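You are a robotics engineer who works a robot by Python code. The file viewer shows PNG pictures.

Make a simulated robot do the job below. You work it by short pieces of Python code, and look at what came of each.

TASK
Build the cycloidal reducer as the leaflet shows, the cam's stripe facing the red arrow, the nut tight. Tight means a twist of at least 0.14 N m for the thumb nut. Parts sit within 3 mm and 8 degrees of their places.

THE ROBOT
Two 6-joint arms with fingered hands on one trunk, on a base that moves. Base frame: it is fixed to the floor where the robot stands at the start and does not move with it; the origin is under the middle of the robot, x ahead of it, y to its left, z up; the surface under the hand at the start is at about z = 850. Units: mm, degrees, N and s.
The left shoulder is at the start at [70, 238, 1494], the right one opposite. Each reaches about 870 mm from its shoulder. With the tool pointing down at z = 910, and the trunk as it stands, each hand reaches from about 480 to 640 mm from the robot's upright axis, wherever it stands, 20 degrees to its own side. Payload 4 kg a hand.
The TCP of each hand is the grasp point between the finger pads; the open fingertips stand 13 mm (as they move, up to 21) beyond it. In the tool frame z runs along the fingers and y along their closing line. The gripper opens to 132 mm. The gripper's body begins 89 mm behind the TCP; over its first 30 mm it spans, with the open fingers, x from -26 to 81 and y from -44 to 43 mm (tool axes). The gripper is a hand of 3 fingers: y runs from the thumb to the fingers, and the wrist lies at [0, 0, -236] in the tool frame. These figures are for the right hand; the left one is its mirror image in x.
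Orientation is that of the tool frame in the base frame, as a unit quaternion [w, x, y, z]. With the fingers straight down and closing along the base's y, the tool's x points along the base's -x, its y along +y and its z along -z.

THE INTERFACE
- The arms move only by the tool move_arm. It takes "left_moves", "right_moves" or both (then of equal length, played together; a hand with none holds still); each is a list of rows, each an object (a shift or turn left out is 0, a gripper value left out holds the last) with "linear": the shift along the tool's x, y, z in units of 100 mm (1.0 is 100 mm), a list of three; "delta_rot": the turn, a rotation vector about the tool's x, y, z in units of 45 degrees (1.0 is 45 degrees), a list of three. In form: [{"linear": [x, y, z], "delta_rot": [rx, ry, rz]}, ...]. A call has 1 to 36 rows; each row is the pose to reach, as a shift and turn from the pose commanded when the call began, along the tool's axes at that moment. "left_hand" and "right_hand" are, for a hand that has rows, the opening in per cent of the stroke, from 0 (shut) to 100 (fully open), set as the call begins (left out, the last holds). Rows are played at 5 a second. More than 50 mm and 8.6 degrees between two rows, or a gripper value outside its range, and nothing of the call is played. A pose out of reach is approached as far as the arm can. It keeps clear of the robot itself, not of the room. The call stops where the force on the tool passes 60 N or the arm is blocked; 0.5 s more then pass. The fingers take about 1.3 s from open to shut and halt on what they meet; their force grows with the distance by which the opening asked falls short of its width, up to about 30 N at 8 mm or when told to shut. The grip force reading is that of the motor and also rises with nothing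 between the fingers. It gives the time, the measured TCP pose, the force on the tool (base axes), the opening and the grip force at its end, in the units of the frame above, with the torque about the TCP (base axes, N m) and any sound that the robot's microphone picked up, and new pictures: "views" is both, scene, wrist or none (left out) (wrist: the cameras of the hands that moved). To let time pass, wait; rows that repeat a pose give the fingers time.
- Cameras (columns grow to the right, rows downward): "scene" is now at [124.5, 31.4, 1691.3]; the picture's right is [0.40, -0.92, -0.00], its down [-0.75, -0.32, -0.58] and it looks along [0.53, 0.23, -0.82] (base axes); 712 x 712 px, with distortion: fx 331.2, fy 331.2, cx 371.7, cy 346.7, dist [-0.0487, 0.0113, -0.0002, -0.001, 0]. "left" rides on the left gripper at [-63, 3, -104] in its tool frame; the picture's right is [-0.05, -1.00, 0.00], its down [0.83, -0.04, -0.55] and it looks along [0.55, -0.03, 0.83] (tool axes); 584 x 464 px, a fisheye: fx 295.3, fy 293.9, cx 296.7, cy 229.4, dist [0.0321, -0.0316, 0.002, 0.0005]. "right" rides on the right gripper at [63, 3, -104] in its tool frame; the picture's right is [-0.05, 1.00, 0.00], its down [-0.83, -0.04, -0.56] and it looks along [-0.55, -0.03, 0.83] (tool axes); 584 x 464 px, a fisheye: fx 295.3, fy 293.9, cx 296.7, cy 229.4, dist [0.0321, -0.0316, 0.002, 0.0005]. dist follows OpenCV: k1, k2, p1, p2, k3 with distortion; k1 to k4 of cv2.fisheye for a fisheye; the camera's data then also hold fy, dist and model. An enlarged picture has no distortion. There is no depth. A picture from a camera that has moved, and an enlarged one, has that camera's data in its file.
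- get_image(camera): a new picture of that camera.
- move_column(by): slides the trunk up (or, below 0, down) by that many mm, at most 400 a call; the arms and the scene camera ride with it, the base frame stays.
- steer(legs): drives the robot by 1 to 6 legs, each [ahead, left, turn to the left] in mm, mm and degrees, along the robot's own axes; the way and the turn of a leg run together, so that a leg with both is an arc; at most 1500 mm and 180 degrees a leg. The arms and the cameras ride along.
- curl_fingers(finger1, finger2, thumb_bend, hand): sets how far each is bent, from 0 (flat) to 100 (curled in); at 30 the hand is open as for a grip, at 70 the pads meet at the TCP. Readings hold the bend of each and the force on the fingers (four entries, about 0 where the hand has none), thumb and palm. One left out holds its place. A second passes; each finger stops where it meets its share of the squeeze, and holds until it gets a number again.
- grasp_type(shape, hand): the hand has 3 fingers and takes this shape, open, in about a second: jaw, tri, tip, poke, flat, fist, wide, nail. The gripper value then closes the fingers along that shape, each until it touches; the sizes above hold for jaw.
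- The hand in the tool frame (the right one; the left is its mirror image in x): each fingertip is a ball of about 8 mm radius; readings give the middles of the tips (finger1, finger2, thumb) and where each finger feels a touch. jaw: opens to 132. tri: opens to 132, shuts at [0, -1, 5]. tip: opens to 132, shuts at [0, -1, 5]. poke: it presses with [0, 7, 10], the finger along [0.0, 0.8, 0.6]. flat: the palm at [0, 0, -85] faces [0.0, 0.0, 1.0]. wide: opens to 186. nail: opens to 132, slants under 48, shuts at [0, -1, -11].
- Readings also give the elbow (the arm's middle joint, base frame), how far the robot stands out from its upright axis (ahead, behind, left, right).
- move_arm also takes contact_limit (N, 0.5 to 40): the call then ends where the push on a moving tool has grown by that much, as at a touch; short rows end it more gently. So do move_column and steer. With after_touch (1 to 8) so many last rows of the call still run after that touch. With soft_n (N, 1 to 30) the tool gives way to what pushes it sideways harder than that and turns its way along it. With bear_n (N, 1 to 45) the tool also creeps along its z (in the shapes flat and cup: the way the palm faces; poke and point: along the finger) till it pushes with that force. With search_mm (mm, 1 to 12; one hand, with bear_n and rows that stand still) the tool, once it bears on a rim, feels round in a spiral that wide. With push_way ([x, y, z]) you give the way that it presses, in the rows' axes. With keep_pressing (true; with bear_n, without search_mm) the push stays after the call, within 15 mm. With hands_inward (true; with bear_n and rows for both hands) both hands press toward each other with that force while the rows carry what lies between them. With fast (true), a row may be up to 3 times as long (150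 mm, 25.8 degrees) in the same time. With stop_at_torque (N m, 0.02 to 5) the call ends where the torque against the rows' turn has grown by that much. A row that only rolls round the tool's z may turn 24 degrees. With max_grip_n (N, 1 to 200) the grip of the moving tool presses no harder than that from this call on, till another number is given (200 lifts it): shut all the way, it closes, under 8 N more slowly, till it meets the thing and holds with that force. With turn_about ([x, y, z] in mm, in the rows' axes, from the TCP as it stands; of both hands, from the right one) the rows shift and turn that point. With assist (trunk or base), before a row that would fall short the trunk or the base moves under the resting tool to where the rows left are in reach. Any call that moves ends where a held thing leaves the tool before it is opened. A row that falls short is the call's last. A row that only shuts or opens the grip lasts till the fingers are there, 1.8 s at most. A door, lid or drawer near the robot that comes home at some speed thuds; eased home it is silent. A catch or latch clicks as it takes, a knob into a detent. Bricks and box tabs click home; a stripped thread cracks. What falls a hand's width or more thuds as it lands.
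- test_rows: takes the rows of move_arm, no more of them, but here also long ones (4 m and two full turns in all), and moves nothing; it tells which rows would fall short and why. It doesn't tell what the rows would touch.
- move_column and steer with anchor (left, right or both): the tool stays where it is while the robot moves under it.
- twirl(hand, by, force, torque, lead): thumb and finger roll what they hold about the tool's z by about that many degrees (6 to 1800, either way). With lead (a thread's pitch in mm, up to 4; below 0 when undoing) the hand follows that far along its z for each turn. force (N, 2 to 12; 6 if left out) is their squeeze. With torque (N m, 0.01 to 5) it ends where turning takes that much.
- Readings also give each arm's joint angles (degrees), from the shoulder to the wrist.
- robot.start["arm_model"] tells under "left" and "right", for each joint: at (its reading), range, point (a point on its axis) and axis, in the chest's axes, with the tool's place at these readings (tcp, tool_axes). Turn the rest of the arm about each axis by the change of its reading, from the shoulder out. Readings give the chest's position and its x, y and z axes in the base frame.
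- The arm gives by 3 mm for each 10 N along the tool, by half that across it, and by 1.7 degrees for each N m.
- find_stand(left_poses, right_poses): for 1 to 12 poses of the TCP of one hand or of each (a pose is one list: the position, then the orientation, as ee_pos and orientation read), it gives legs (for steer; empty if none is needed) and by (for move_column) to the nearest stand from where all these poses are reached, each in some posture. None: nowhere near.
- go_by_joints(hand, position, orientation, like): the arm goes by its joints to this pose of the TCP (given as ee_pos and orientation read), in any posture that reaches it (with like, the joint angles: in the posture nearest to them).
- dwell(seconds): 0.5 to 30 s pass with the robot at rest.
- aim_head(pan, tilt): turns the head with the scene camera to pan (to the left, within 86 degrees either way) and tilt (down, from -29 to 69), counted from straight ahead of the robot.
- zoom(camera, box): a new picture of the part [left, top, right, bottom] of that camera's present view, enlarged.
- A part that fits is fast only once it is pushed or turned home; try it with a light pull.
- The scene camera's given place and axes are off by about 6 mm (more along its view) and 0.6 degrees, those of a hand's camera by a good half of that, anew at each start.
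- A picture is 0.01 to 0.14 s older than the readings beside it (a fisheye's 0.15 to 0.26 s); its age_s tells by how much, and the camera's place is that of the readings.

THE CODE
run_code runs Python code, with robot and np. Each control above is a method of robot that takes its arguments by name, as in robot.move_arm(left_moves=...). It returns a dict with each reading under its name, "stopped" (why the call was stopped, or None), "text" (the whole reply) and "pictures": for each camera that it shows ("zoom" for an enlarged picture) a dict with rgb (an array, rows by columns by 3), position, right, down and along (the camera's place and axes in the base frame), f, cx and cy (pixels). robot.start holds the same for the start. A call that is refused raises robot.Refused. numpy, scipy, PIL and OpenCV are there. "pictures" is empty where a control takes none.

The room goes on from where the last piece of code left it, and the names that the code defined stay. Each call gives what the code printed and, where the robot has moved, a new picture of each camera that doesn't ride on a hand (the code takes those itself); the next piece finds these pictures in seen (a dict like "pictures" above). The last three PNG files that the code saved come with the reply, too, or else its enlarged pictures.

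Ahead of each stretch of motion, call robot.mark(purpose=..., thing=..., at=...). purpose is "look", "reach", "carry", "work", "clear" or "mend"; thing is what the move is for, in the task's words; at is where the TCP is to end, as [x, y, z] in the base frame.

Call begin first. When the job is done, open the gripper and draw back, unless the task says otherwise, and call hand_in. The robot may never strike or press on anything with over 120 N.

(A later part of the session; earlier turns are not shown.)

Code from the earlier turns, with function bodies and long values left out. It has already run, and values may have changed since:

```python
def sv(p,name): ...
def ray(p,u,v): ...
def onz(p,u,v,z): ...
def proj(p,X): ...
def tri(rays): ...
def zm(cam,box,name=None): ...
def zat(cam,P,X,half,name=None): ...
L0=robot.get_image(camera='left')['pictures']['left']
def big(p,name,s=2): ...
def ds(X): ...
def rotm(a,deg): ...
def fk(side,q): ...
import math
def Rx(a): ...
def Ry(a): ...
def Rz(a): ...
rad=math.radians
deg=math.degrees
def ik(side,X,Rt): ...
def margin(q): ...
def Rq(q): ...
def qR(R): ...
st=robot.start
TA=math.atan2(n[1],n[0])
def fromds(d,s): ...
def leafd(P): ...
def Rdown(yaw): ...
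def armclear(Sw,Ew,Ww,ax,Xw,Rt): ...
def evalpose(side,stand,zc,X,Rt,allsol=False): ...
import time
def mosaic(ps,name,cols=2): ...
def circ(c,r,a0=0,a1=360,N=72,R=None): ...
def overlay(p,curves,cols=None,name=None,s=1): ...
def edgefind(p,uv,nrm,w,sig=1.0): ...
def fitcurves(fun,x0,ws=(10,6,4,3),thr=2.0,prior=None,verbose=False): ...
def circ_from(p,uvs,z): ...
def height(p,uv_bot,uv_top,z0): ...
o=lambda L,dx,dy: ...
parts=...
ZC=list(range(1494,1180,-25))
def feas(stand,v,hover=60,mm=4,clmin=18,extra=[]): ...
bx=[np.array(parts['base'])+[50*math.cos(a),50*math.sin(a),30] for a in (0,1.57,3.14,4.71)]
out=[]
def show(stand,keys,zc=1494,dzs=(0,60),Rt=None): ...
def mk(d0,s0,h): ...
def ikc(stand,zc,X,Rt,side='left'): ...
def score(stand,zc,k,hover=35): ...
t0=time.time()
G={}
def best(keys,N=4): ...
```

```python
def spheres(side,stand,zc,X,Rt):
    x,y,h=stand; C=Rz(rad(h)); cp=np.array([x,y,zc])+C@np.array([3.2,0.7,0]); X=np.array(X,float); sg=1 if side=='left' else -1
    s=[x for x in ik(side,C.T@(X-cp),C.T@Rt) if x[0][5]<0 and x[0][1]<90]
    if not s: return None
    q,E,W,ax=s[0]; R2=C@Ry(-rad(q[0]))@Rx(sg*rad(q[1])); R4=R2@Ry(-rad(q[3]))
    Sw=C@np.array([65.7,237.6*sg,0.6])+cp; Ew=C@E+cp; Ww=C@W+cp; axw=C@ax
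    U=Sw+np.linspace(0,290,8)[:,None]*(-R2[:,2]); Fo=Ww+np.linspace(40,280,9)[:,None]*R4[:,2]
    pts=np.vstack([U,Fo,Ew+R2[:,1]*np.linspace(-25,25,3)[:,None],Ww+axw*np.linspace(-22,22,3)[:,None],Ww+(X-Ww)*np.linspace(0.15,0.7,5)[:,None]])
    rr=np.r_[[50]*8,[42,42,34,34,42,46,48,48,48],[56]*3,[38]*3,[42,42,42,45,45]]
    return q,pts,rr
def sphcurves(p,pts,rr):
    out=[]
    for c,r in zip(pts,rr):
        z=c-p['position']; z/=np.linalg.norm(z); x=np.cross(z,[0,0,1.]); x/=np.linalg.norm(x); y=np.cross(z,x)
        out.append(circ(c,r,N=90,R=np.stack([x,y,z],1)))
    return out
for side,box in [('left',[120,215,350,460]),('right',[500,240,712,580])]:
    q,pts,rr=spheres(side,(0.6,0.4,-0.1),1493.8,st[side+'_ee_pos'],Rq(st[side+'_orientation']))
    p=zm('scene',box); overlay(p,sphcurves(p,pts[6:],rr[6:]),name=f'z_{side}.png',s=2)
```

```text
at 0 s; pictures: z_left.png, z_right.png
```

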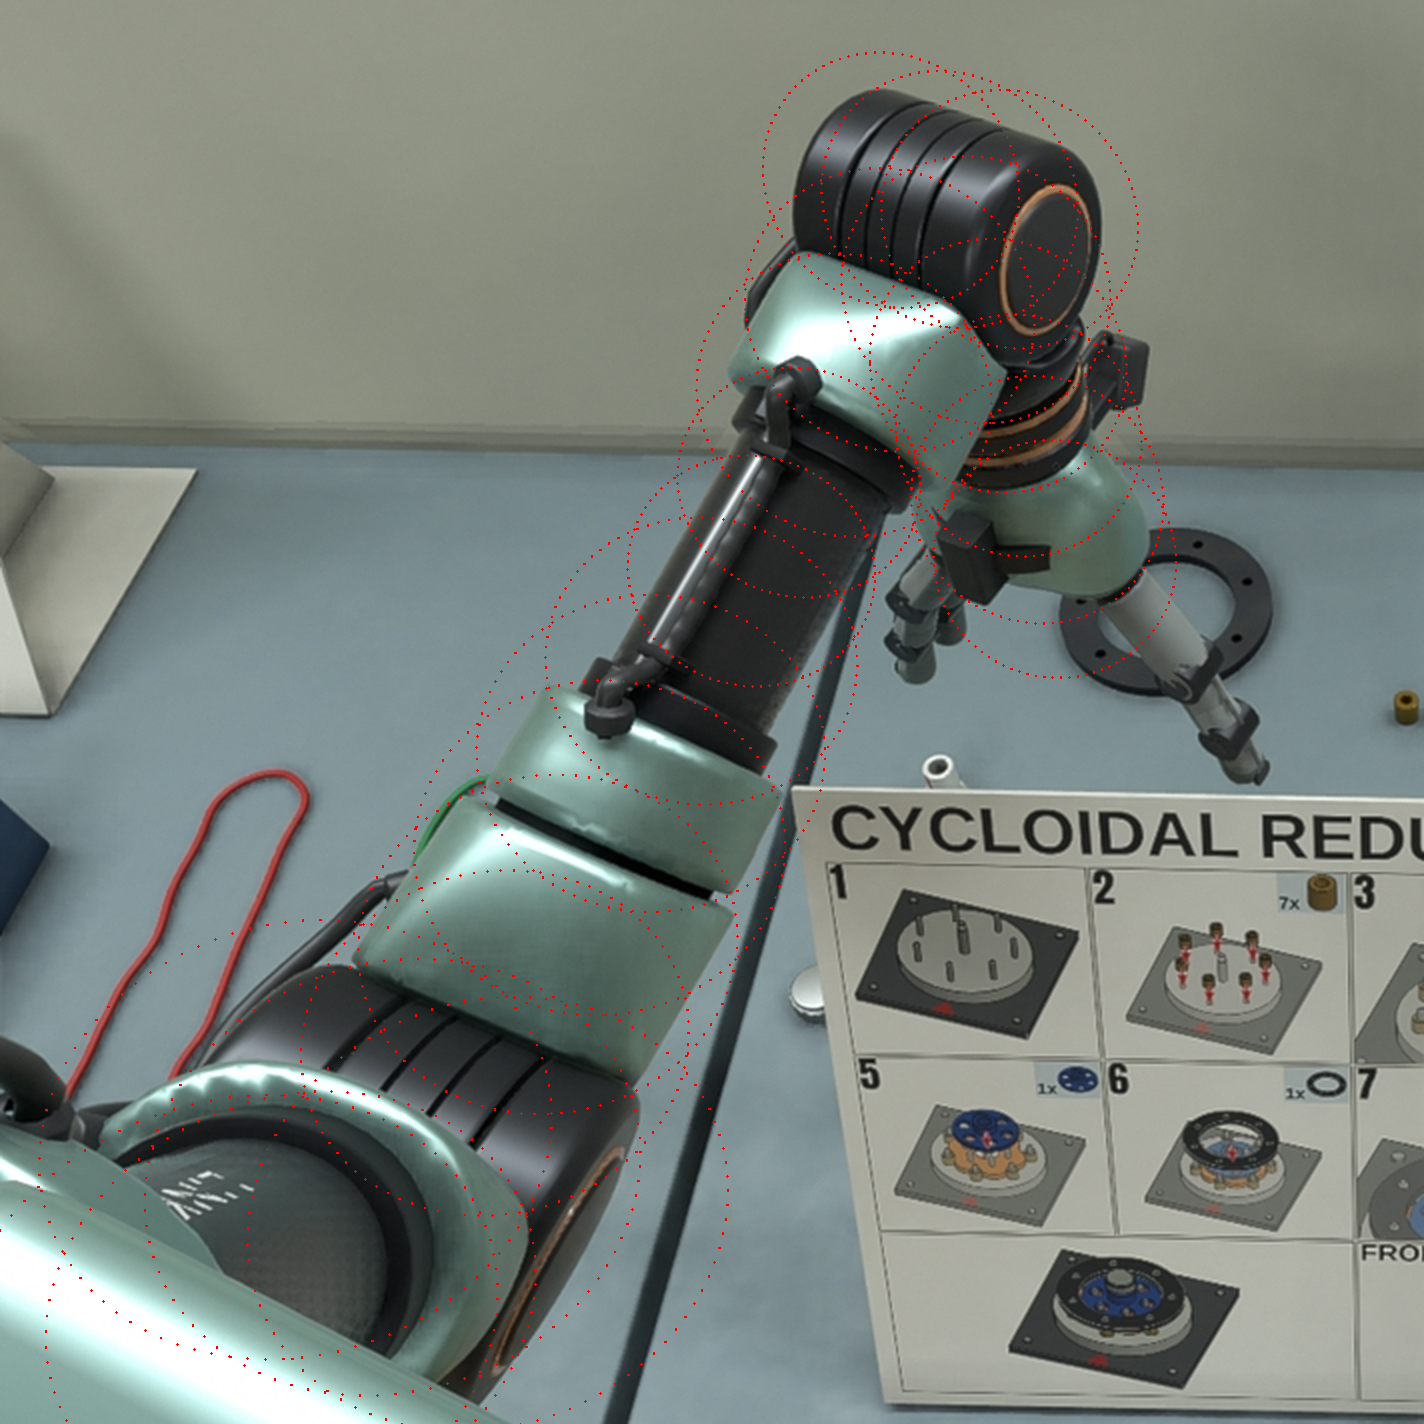

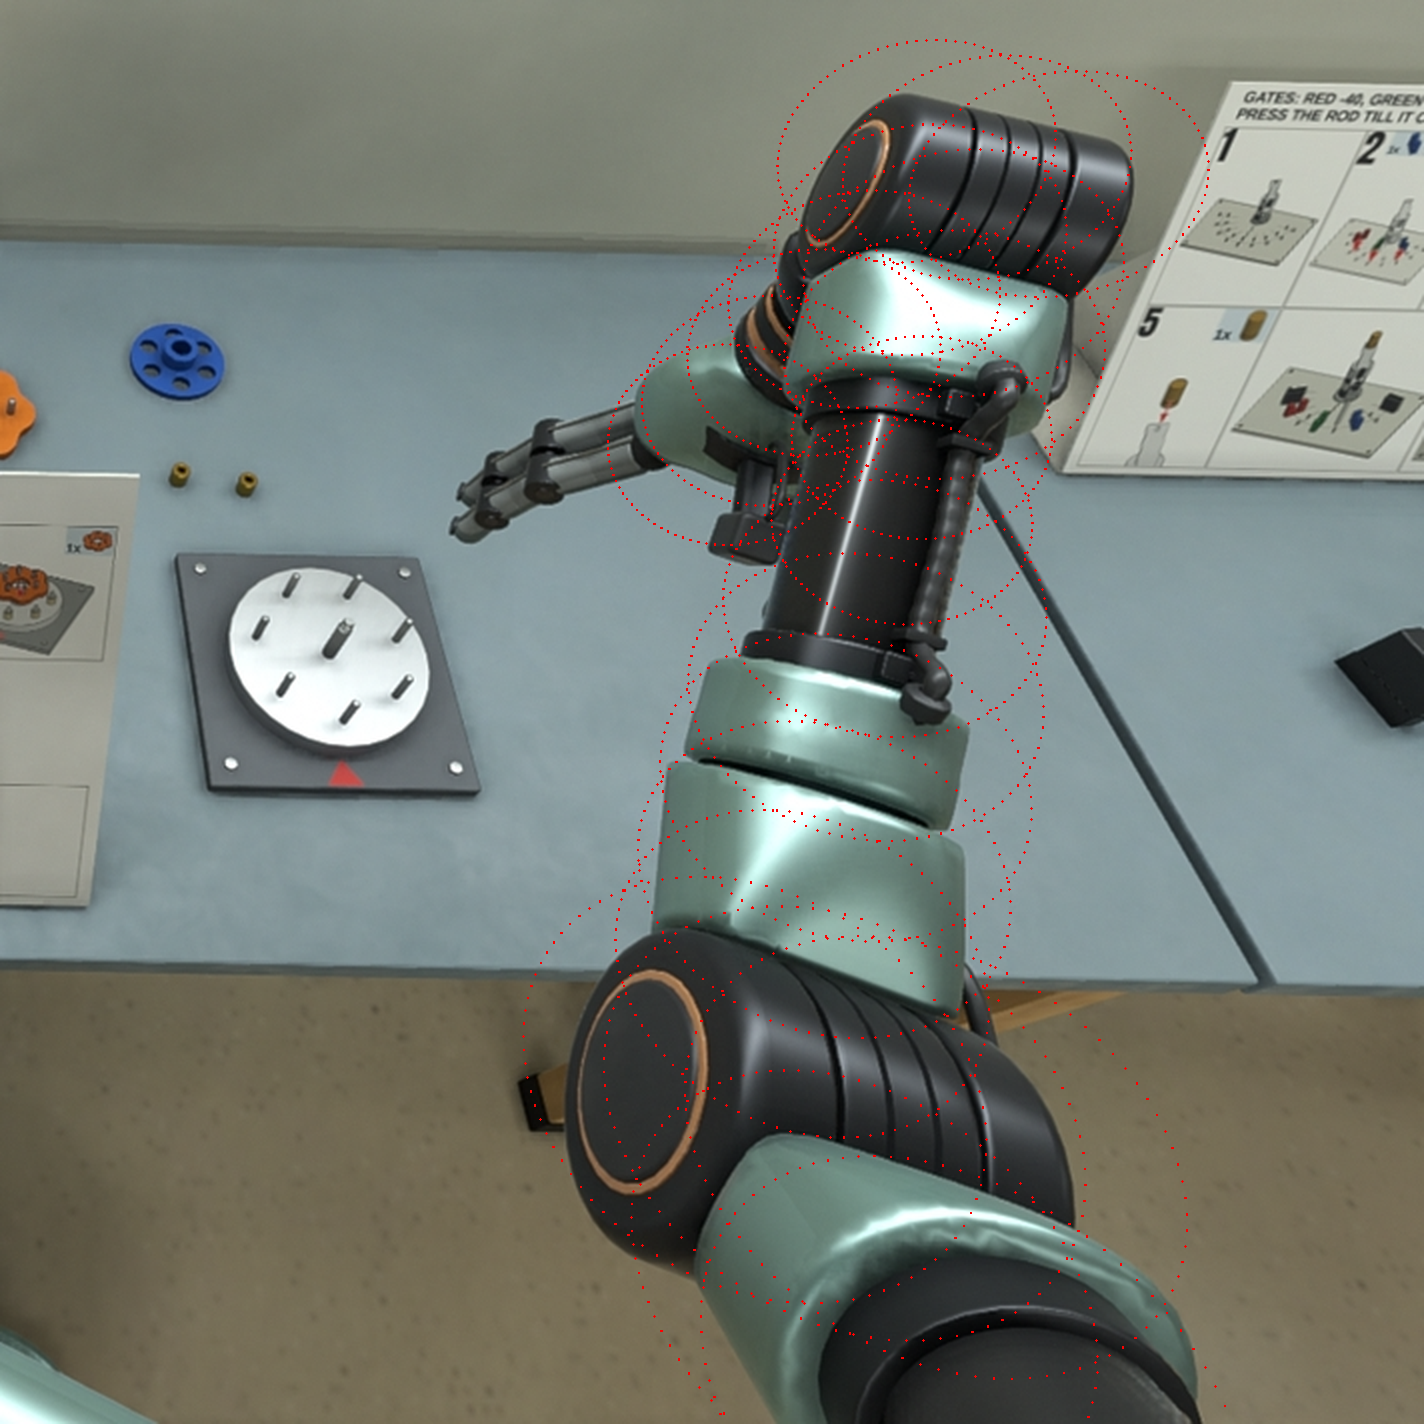

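```python
Lo=np.array([379,-168,852.]); Lu=np.array([530-379,0,261.]); Llen=np.linalg.norm(Lu); Lu/=Llen
RR=np.r_[[47]*8,[39,39,29,29,37,41,43,43,43],[52]*3,[34]*3,[36,36,40,45,45]]
def ikc(stand,zc,X,Rt,side='left'):
    r=spheres(side,stand,zc,X,Rt)
    if r is None: return None
    q,pts,_=r; dd=leafd(pts)-RR
    return q,dd.min(),int(dd.argmin()),pts[18]
t0=time.time(); G={}
for d0 in [20,60,100,140]:
  for s0 in range(-540,100,40):
    for h in range(-70,-5,10):
        stand=mk(d0,s0,h)
        G[d0,s0,h]={k:max((round(score(stand,zc,k)),zc) for zc in ([1494] if k in('r1','r2','r3','nut','base') else [1494,1450,1400,1350])) for k in parts}
print(time.time()-t0)
best(list(parts)); best(['base','c','d','r3','a','b','disc','blue'],6); best(['base','c','d','blue']); best(['r1','r2','cam','nut','ring']); best(['r1','r2','r3','a','b','disc','cam','nut','ring']); best(['r2']); best(['r3'])
```

```text
12.630849123001099
(100, -180, -40) {'base': (17, 1494), 'r1': (21, 1494), 'r2': (8, 1494), 'r3': (-9, 1494), 'a': (10, 1400), 'b': (44, 1494), 'c': (-2, 1494), 'd': (17, 1494), 'cam': (25, 1450), 'nut': (26, 1494), 'disc': (23, 1494), 'blue': (14, 1400), 'ring': (11, 1350)}
(140, -180, -40) {'base': (-11, 1494), 'r1': (20, 1494), 'r2': (13, 1494), 'r3': (-9, 1494), 'a': (42, 1450), 'b': (47, 1494), 'c': (-11, 1494), 'd': (-2, 1494), 'cam': (46, 1494), 'nut': (3, 1494), 'disc': (14, 1494), 'blue': (31, 1450), 'ring': (44, 1400)}
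(140, -220, -40) {'base': (5, 1494), 'r1': (23, 1494), 'r2': (0, 1494), 'r3': (0, 1494), 'a': (27, 1450), 'b': (56, 1494), 'c': (-14, 1494), 'd': (-7, 1494), 'cam': (16, 1450), 'nut': (21, 1494), 'disc': (21, 1494), 'blue': (20, 1450), 'ring': (35, 1400)}
(100, -140, -40) {'base': (4, 1494), 'r1': (20, 1494), 'r2': (5, 1494), 'r3': (-15, 1494), 'a': (20, 1400), 'b': (37, 1494), 'c': (9, 1494), 'd': (27, 1494), 'cam': (55, 1494), 'nut': (26, 1494), 'disc': (24, 1494), 'blue': (-13, 1350), 'ring': (23, 1400)}

(60, -100, -60) {'base': (13, 1494), 'c': (16, 1494), 'd': (22, 1494), 'r3': (24, 1494), 'a': (22, 1350), 'b': (68, 1494), 'disc': (55, 1494), 'blue': (19, 1400)}
(60, -180, -60) {'base': (10, 1494), 'c': (20, 1494), 'd': (13, 1494), 'r3': (33, 1494), 'a': (22, 1350), 'b': (47, 1494), 'disc': (70, 1494), 'blue': (13, 1450)}
(60, -140, -60) {'base': (10, 1494), 'c': (16, 1494), 'd': (14, 1494), 'r3': (29, 1494), 'a': (27, 1350), 'b': (63, 1494), 'disc': (62, 1494), 'blue': (15, 1400)}
(100, 60, -70) {'base': (9, 1494), 'c': (40, 1494), 'd': (21, 1450), 'r3': (14, 1494), 'a': (47, 1400), 'b': (67, 1494), 'disc': (63, 1494), 'blue': (9, 1350)}
(140, -340, -50) {'base': (19, 1494), 'c': (34, 1494), 'd': (13, 1494), 'r3': (7, 1494), 'a': (28, 1400), 'b': (54, 1494), 'disc': (58, 1494), 'blue': (62, 1494)}
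(60, -180, -50) {'base': (31, 1494), 'c': (6, 1494), 'd': (16, 1494), 'r3': (13, 1494), 'a': (13, 1350), 'b': (56, 1450), 'disc': (43, 1494), 'blue': (22, 1400)}

(100, -540, -20) {'base': (67, 1494), 'c': (55, 1494), 'd': (83, 1494), 'blue': (50, 1350)}
(140, -540, -10) {'base': (62, 1494), 'c': (59, 1494), 'd': (94, 1494), 'blue': (47, 1350)}
(60, -500, -30) {'base': (57, 1494), 'c': (48, 1494), 'd': (71, 1494), 'blue': (42, 1350)}
(100, -540, -30) {'base': (56, 1494), 'c': (42, 1494), 'd': (65, 1494), 'blue': (49, 1400)}

(100, -180, -40) {'r1': (21, 1494), 'r2': (8, 1494), 'cam': (25, 1450), 'nut': (26, 1494), 'ring': (11, 1350)}
(100, -140, -40) {'r1': (20, 1494), 'r2': (5, 1494), 'cam': (55, 1494), 'nut': (26, 1494), 'ring': (23, 1400)}
(60, -100, -50) {'r1': (27, 1494), 'r2': (13, 1494), 'cam': (37, 1494), 'nut': (3, 1494), 'ring': (21, 1350)}
(140, -180, -40) {'r1': (20, 1494), 'r2': (13, 1494), 'cam': (46, 1494), 'nut': (3, 1494), 'ring': (44, 1400)}

(140, -220, -40) {'r1': (23, 1494), 'r2': (0, 1494), 'r3': (0, 1494), 'a': (27, 1450), 'b': (56, 1494), 'disc': (21, 1494), 'cam': (16, 1450), 'nut': (21, 1494), 'ring': (35, 1400)}
(60, -100, -50) {'r1': (27, 1494), 'r2': (13, 1494), 'r3': (-4, 1494), 'a': (8, 1350), 'b': (54, 1494), 'disc': (41, 1494), 'cam': (37, 1494), 'nut': (3, 1494), 'ring': (21, 1350)}
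(100, -180, -40) {'r1': (21, 1494), 'r2': (8, 1494), 'r3': (-9, 1494), 'a': (10, 1400), 'b': (44, 1494), 'disc': (23, 1494), 'cam': (25, 1450), 'nut': (26, 1494), 'ring': (11, 1350)}
(140, -180, -40) {'r1': (20, 1494), 'r2': (13, 1494), 'r3': (-9, 1494), 'a': (42, 1450), 'b': (47, 1494), 'disc': (14, 1494), 'cam': (46, 1494), 'nut': (3, 1494), 'ring': (44, 1400)}

(60, 20, -60) {'r2': (20, 1494)}
(100, 60, -60) {'r2': (19, 1494)}
(140, 60, -60) {'r2': (18, 1494)}
(60, 60, -60) {'r2': (17, 1494)}

(60, -100, -70) {'r3': (44, 1494)}
(100, -100, -70) {'r3': (44, 1494)}
(100, -60, -70) {'r3': (44, 1494)}
(140, -60, -70) {'r3': (44, 1494)}
at 0 s; pictures: none, as the robot has not moved
```

```python
from scipy.optimize import minimize
def score2(stand,zc,k,hover=30,Rt=None,detail=False):
    Rt=Rdown(22) if Rt is None else Rt
    Xs=[np.array(parts[k],float),np.array(parts[k])+[0,0,hover]] if k!='base' else [np.array(parts[k],float)+[50*math.cos(a),50*math.sin(a),z] for a in (0.4,2.0,3.5,5.1) for z in (-10,55)]
    sc=(999,)
    for X in Xs:
        r=ikc(stand,zc,X,Rt)
        if r is None: return (-100,'none') if detail else -100
        q,cl,i,_=r; m=margin(q); m[6]=999
        sc=min(sc,(cl,'cl%d'%i),(m.min()*6,'lim%d'%(m.argmin()+1)),((q[3]-16)*3,'str'),((82-q[1])*3,'q2'),((-q[5]-10)*3,'q6'))
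    return (round(sc[0]),sc[1]) if detail else sc[0]
def bestz(stand,k,detail=False):
    zs=[1494] if k in('r1','r2','r3','nut','base') else [1494,1470,1440,1410,1380,1350]
    if detail: return max(score2(stand,z,k,detail=True)+(z,) for z in zs)
    return max(score2(stand,z,k) for z in zs)
def opt(keys,starts):
    for x0 in starts:
        f=lambda x:-min(bestz(mk(min(x[0],140),x[1],x[2]),k) for k in keys)
        r=minimize(f,x0,method='Nelder-Mead',options=dict(initial_simplex=np.array(x0)+np.vstack([[0,0,0],np.diag([25,40,5])]),maxfev=120))
        x=r.x; x[0]=min(x[0],140); print(np.round(x),{k:bestz(mk(*x),k,True) for k in keys})
    print()
opt(['base','c','d','r3','a','b','disc','blue'],[(60,-100,-60),(130,-340,-50)])
opt(['base','c','d','r3','b','disc','blue'],[(60,-200,-60),(100,-340,-50)])
opt(['r1','r2','cam','nut','ring'],[(100,-100,-45),(60,0,-55)])
opt(['r1','r2','cam','nut','ring','a'],[(120,-100,-45)])
opt(['r2'],[(60,20,-60)])
for stand in [(100,-140,-45),(60,-100,-58)]:
  for k in ['r2','r3']:
    print(stand,k,[(tl,score2(mk(*stand),1494,k,Rt=Rdown(22)@Ry(rad(tl)),detail=True)) for tl in (-10,-5,0,5,10,15)])
```

```text
[  48. -153.  -59.] {'base': (16, 'cl13', 1494), 'c': (16, 'cl13', 1494), 'd': (17, 'cl14', 1494), 'r3': (26, 'cl9', 1494), 'a': (17, 'str', 1350), 'b': (61, 'q2', 1470), 'disc': (58, 'cl14', 1494), 'blue': (27, 'str', 1410)}
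[ 140. -400.  -46.] {'base': (33, 'cl13', 1494), 'c': (42, 'cl14', 1440), 'd': (20, 'cl14', 1494), 'r3': (20, 'lim1', 1494), 'a': (20, 'str', 1350), 'b': (36, 'q2', 1440), 'disc': (70, 'q2', 1494), 'blue': (65, 'cl16', 1494)}

[  23. -245.  -66.] {'base': (33, 'cl9', 1494), 'c': (54, 'cl13', 1440), 'd': (40, 'cl13', 1494), 'r3': (33, 'lim1', 1494), 'b': (33, 'str', 1410), 'disc': (58, 'q2', 1470), 'blue': (47, 'cl17', 1410)}
[ 119. -428.  -46.] {'base': (40, 'cl9', 1494), 'c': (45, 'cl13', 1440), 'd': (32, 'cl14', 1380), 'r3': (34, 'lim1', 1494), 'b': (32, 'q2', 1410), 'disc': (74, 'q2', 1494), 'blue': (78, 'str', 1494)}

[ 140. -186.  -41.] {'r1': (31, 'lim1', 1494), 'r2': (15, 'cl8', 1494), 'cam': (56, 'q2', 1494), 'nut': (15, 'lim1', 1494), 'ring': (53, 'cl17', 1410)}
[  53. -111.  -54.] {'r1': (30, 'cl9', 1494), 'r2': (16, 'cl8', 1494), 'cam': (48, 'str', 1470), 'nut': (16, 'lim1', 1494), 'ring': (20, 'str', 1350)}

[ 140. -185.  -41.] {'r1': (31, 'cl9', 1494), 'r2': (15, 'cl8', 1494), 'cam': (56, 'q2', 1494), 'nut': (15, 'lim1', 1494), 'ring': (52, 'cl17', 1410), 'a': (50, 'cl17', 1440)}

[  9.  64. -69.] {'r2': (20, 'cl8', 1494)}

(100, -140, -45) r2 [(-10, (-22, 'cl20')), (-5, (-3, 'cl8')), (0, (14, 'cl8')), (5, (25, 'cl9')), (10, (36, 'cl9')), (15, (49, 'cl9'))]
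(100, -140, -45) r3 [(-10, (-29, 'cl9')), (-5, (-15, 'cl10')), (0, (-7, 'cl11')), (5, (-8, 'cl12')), (10, (-4, 'cl13')), (15, (-3, 'cl13'))]
(60, -100, -58) r2 [(-10, (-50, 'lim1')), (-5, (-43, 'lim1')), (0, (-27, 'lim1')), (5, (-2, 'lim1')), (10, (32, 'lim1')), (15, (55, 'q2'))]
(60, -100, -58) r3 [(-10, (-14, 'cl9')), (-5, (4, 'cl9')), (0, (17, 'cl12')), (5, (20, 'cl12')), (10, (24, 'cl13')), (15, (26, 'cl13'))]
at 0 s; pictures: none, as the robot has not moved
```

```python
def score2(stand,zc,k,hover=25,Rt=None,detail=False):
    Rt=Rdown(22) if Rt is None else Rt
    if k=='base': Xs=[np.array(parts[k],float)+[50*math.cos(a),50*math.sin(a),z] for a in (0.4,2.0,3.5,5.1) for z in (-10,55)]
    elif k=='ctr': Xs=[np.array(parts['base'],float)+[0,0,z] for z in (0,75)]+[np.array(parts['base'],float)+[50*math.cos(a),50*math.sin(a),z] for a in (0.0,0.9,1.8) for z in (-10,45)]
    else: Xs=[np.array(parts[k],float),np.array(parts[k])+[0,0,hover]]
    sc=(999,)
    for X in Xs:
        r=ikc(stand,zc,X,Rt)
        if r is None: return (-100,'none') if detail else -100
        q,cl,i,_=r; m=margin(q); m[6]=999
        sc=min(sc,(cl,'cl%d'%i),(m.min()*6,'lim%d'%(m.argmin()+1)),((q[3]-24)*3,'str'),((82-q[1])*3,'q2'),((-q[5]-10)*3,'q6'))
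    return (round(sc[0]),sc[1]) if detail else sc[0]
def bestz(stand,k,detail=False):
    zs=[1494] if k in('r1','r2','r3','nut','base','ctr') else [1494,1470,1440,1410,1380,1350]
    if detail: return max(score2(stand,z,k,detail=True)+(z,) for z in zs)
    return max(score2(stand,z,k) for z in zs)
parts['ctr']=parts['base']
opt(['ctr','r1','r2','a','b','cam','disc','blue','ring','nut'],[(120,-180,-41),(100,-130,-48)])
opt(['ctr','r1','a','b','cam','disc','blue','ring','nut'],[(120,-180,-41)])
opt(['base','c','d','r3'],[(20,-240,-64),(100,-400,-50),(60,-330,-55)])
for a_ in [(120,-170,-43),(140,-170,-43)]: print(a_,{k:bestz(mk(*a_),k,True) for k in parts})
```

```text
[ 140. -180.  -43.] {'ctr': (28, 'cl12', 1494), 'r1': (31, 'lim1', 1494), 'r2': (16, 'cl8', 1494), 'a': (47, 'str', 1440), 'b': (57, 'cl14', 1494), 'cam': (53, 'str', 1494), 'disc': (20, 'cl15', 1494), 'blue': (21, 'str', 1470), 'ring': (48, 'str', 1410), 'nut': (16, 'lim1', 1494)}
[ 119. -164.  -45.] {'ctr': (22, 'cl12', 1494), 'r1': (32, 'lim1', 1494), 'r2': (17, 'cl8', 1494), 'a': (31, 'cl17', 1410), 'b': (60, 'cl14', 1494), 'cam': (41, 'str', 1494), 'disc': (26, 'cl15', 1494), 'blue': (32, 'cl16', 1440), 'ring': (37, 'q2', 1380), 'nut': (17, 'lim1', 1494)}

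[ 140. -199.  -43.] {'ctr': (26, 'cl12', 1494), 'r1': (26, 'lim1', 1494), 'a': (45, 'str', 1440), 'b': (65, 'cl14', 1494), 'cam': (44, 'q2', 1470), 'disc': (26, 'cl15', 1494), 'blue': (40, 'cl16', 1470), 'ring': (32, 'q2', 1380), 'nut': (26, 'cl9', 1494)}

[  52. -340.  -58.] {'base': (38, 'cl9', 1494), 'c': (52, 'cl13', 1470), 'd': (41, 'cl14', 1410), 'r3': (38, 'cl9', 1494)}
[  66. -361.  -55.] {'base': (38, 'cl9', 1494), 'c': (53, 'q2', 1440), 'd': (39, 'cl14', 1494), 'r3': (38, 'cl9', 1494)}
[  50. -337.  -58.] {'base': (38, 'cl9', 1494), 'c': (52, 'cl13', 1470), 'd': (41, 'cl14', 1410), 'r3': (38, 'cl9', 1494)}

(120, -170, -43) {'base': (23, 'lim2', 1494), 'r1': (30, 'cl9', 1494), 'r2': (15, 'cl8', 1494), 'r3': (-5, 'cl11', 1494), 'a': (30, 'cl17', 1410), 'b': (52, 'cl14', 1494), 'c': (-7, 'cl14', 1494), 'd': (2, 'cl14', 1494), 'cam': (43, 'q2', 1470), 'nut': (31, 'cl8', 1494), 'disc': (22, 'cl15', 1494), 'blue': (21, 'str', 1440), 'ring': (39, 'cl17', 1380), 'ctr': (27, 'cl12', 1494)}
(140, -170, -43) {'base': (2, 'lim2', 1494), 'r1': (26, 'lim1', 1494), 'r2': (17, 'lim1', 1494), 'r3': (-5, 'cl11', 1494), 'a': (49, 'cl17', 1440), 'b': (57, 'cl14', 1494), 'c': (-12, 'cl14', 1494), 'd': (-6, 'cl14', 1494), 'cam': (56, 'q2', 1494), 'nut': (7, 'lim1', 1494), 'disc': (19, 'cl15', 1494), 'blue': (21, 'cl17', 1440), 'ring': (54, 'q2', 1410), 'ctr': (26, 'cl12', 1494)}
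at 0 s; pictures: none, as the robot has not moved
```

```python
SA=mk(55,-340,-58); SB=mk(125,-172,-43); print(SA,SB)
for poses in ([[-100,-700,900]+qR(Rdown(-90))],[[640,-101,890]+qR(Rdown(0)),[756,-26,865]+qR(Rdown(0)),[614,157,865]+qR(Rdown(0))]):
    r=robot.find_stand(left_poses=poses); print(r['text'])
for yaw in (22,-10):
    for k in ['base','c','d','r3']:
        print(yaw,k,ikc(SA,1494,parts[k],Rdown(yaw))[:3])
```

```text
(np.float64(180.26068709174896), np.float64(-293.48097841122603), -35.62992796726721) (np.float64(181.05415158346187), np.float64(-111.48270805103725), -20.62992796726721)
legs: None
by: None
legs: [[225.0, -225.0, 0.0], [0.0, 0.0, -15.0]]
by: -100.0
22 base (array([-29.42,  39.98,   0.  , 100.88,  36.8 , -69.12, 155.09]), np.float64(53.9566496506301), 12)
22 c (array([-16.89,  47.3 ,   0.  ,  66.66,  55.64, -58.41, 127.64]), np.float64(51.95294986008132), 13)
22 d (array([-10.62,  42.39,   0.  ,  67.81,  47.71, -63.59, 131.12]), np.float64(41.81099907796913), 13)
22 r3 (array([-51.19,  58.65,   0.  ,  72.01,  82.61, -32.67, 118.37]), np.float64(39.19370005290858), 9)
-10 base (array([-29.42,  39.98,   0.  , 100.88,  36.8 , -69.12, 123.09]), np.float64(53.9566496506301), 12)
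-10 c (array([-16.89,  47.3 ,   0.  ,  66.66,  55.64, -58.41,  95.64]), np.float64(51.95294986008132), 13)
-10 d (array([-10.62,  42.39,   0.  ,  67.81,  47.71, -63.59,  99.12]), np.float64(41.81099907796913), 13)
-10 r3 (array([-51.19,  58.65,   0.  ,  72.01,  82.61, -32.67,  86.37]), np.float64(39.19370005290858), 9)
at 0 s; pictures: scene
```

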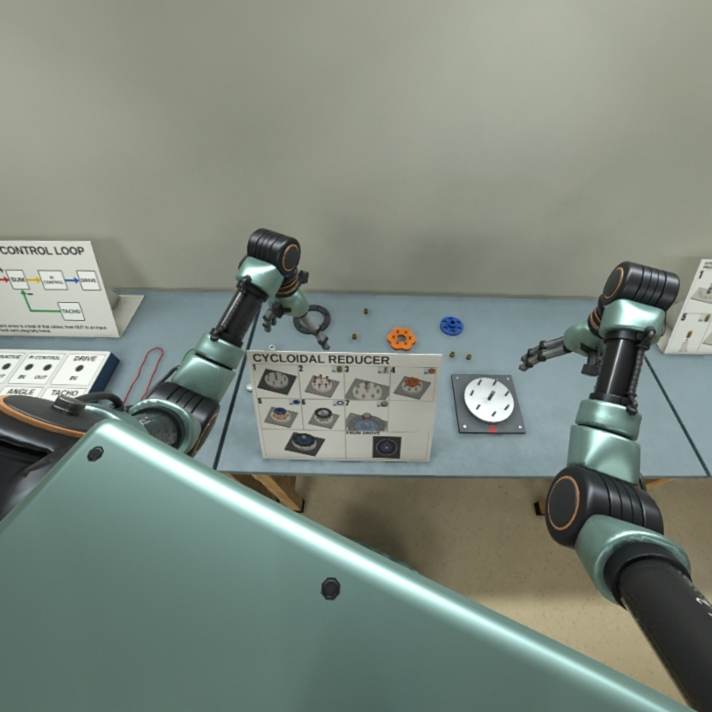

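```python
A5=zat('left',L0,(488,392,860),25); A6=zm('left',[170,355,220,405]); A7=zm('left',[215,125,325,205]); A8=zm('scene',[335,295,385,345]); A9=zm('scene',[235,335,275,375])
mosaic([A5,A6,A7,A8],'z0.png')
robot.mark(purpose='reach',thing='rollers',at=[801,-273,1084])
r=robot.steer(legs=[[180,-293,0],[0,0,-35.6]]); print(r['text']); last=r
L1=robot.get_image(camera='left')['pictures']['left']; big(L1,'z1.png')
```

```text
time_s: 3.9
left_ee_pos: [799.2, -277.2, 1084.7]
left_orientation: [-0.001, 0.31, 0.951, 0.001]
left_force: [-0.1, -0.4, -0.2]
left_wrist_torque: [0.02, -0.01, 0.0]
left_finger_gap: 131.8
left_gripper_force: 0.0
left_shape: jaw
left_bend: [30.0, 30.0, 30.0]
left_finger forces: [0.1, 0.1, 0.1, 0.0, 0.0, 0.0]
left_fingertips: [[-12.5, 74.3, 4.9], [12.4, 74.0, 5.2], [-0.4, -74.8, 4.2]]
left_joint angles: [17.9, 25.5, 0.0, 94.7, 26.2, -112.2, 92.2]
left_elbow: [550.2, -99.8, 1229.8]
right_ee_pos: [546.1, -792.6, 1135.6]
right_orientation: [0.0, 0.309, 0.951, -0.001]
right_force: [0.2, 0.0, 0.7]
right_wrist_torque: [0.01, 0.01, 0.01]
right_finger_gap: 131.9
right_gripper_force: 0.0
right_shape: jaw
right_bend: [30.0, 30.0, 30.0]
right_finger forces: [0.0, 0.1, 0.0, 0.0, 0.0, 0.1]
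right_fingertips: [[11.8, 74.2, 5.1], [-12.2, 74.5, 5.3], [-0.3, -74.9, 4.1]]
right_joint angles: [38.5, -6.7, 0.0, 77.2, -5.8, -115.6, -88.3]
right_elbow: [296.3, -626.2, 1264.0]
trunk travel left (down, up): [-940.0, 0.0]
robot x, y, heading: [176.3, -292.2, -36.3]
stands out: [632.0, 253.0, 461.0, 298.0]
chest position: [182.6, -293.7, 1493.9]
chest axes: [[0.8085, -0.5884, -0.0028], [0.5884, 0.8085, 0.0], [0.0023, -0.0016, 1.0]]
head pan, tilt: [23.4, 54.5]
at 4 s; pictures: scene, z0.png, z1.png
```

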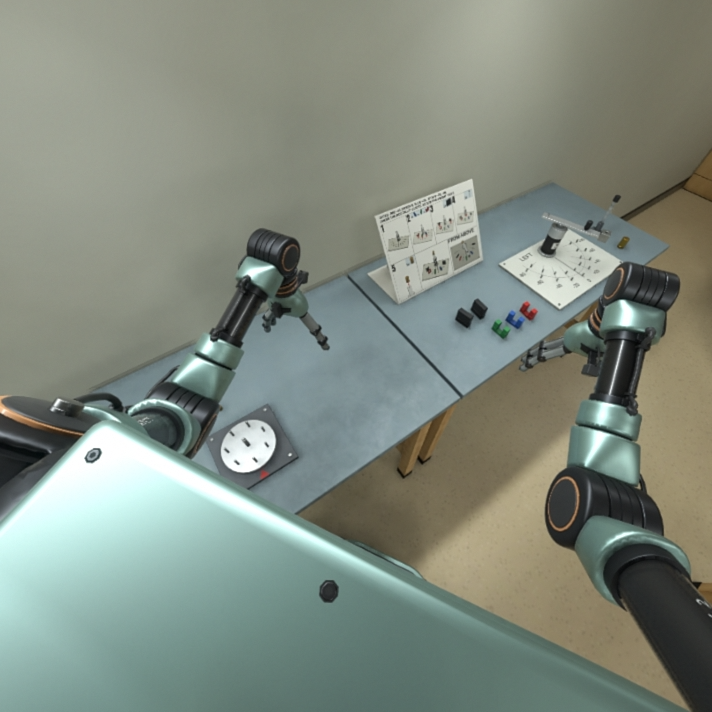

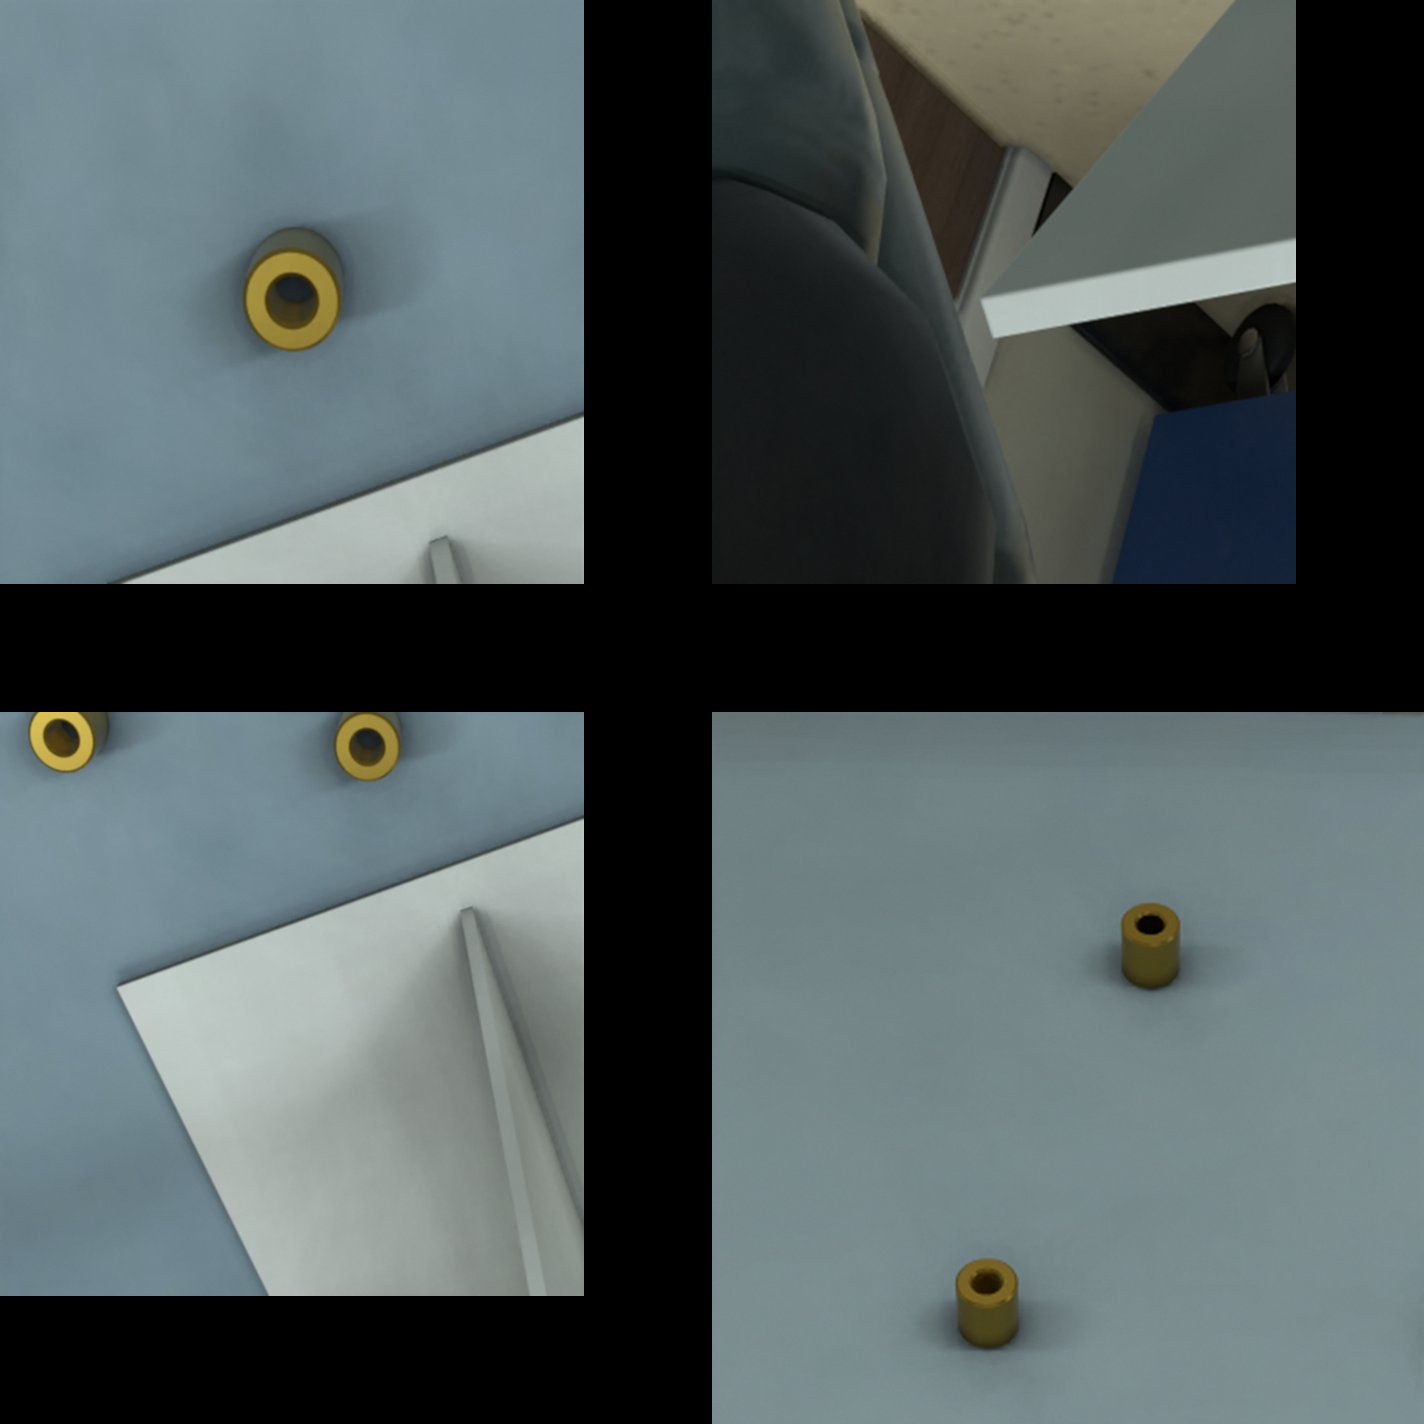

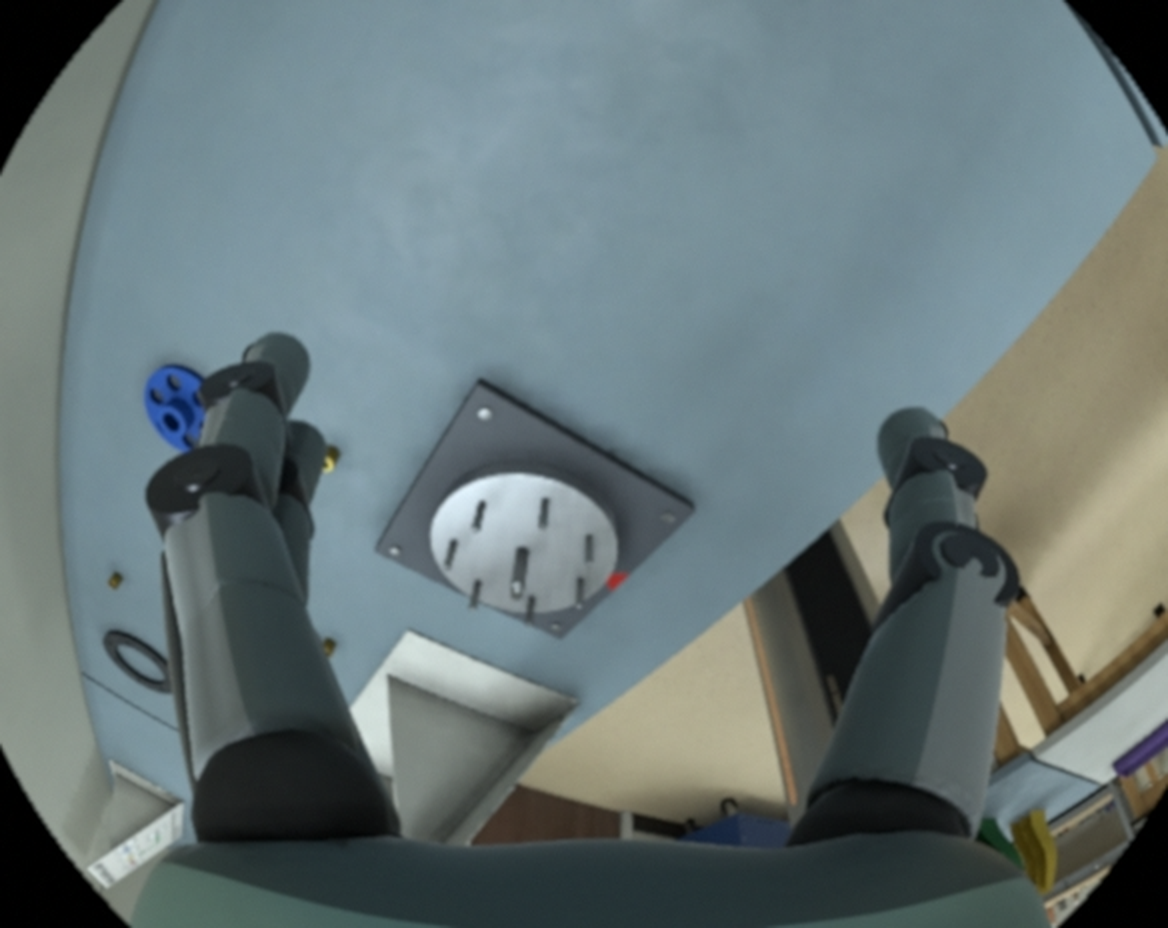

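```python
def stand_of(r): return tuple(r['robot x, y, heading'])
def torobot(r,X):
    x,y,h=stand_of(r); return Rz(-rad(h))@(np.array(X,float)-[x,y,0])
for uv in [(745,600),(795,800),(785,570),(838,520)]:
    o_,d_=ray(L1,uv[0]/2,uv[1]/2); a=torobot(last,o_); b=Rz(-rad(stand_of(last)[2]))@d_
    print(uv,[ (xx,np.round(a+b*(xx-a[0])/b[0])[1:]) for xx in (50,0,-100,-200)])
V1=zm('left',[205,225,320,320]); V1b=zm('left',[180,180,355,330])
S1=robot.get_image(camera='scene')['pictures']['scene']; S1z=zm('scene',[205,400,305,495])
big(V1,'z0.png'); big(V1b,'z1.png'); sv(S1z,'z2.png')
```

```text
(745, 600) [(50, array([175., 721.])), (0, array([154., 674.])), (-100, array([113., 582.])), (-200, array([ 72., 490.]))]
(795, 800) [(50, array([171., 980.])), (0, array([150., 959.])), (-100, array([108., 918.])), (-200, array([ 66., 877.]))]
(785, 570) [(50, array([111., 668.])), (0, array([ 84., 617.])), (-100, array([ 30., 515.])), (-200, array([-24., 412.]))]
(838, 520) [(50, array([ -1., 564.])), (0, array([-39., 502.])), (-100, array([-115.,  379.])), (-200, array([-191.,  256.]))]
at 4 s; pictures: z0.png, z1.png, z2.png
```

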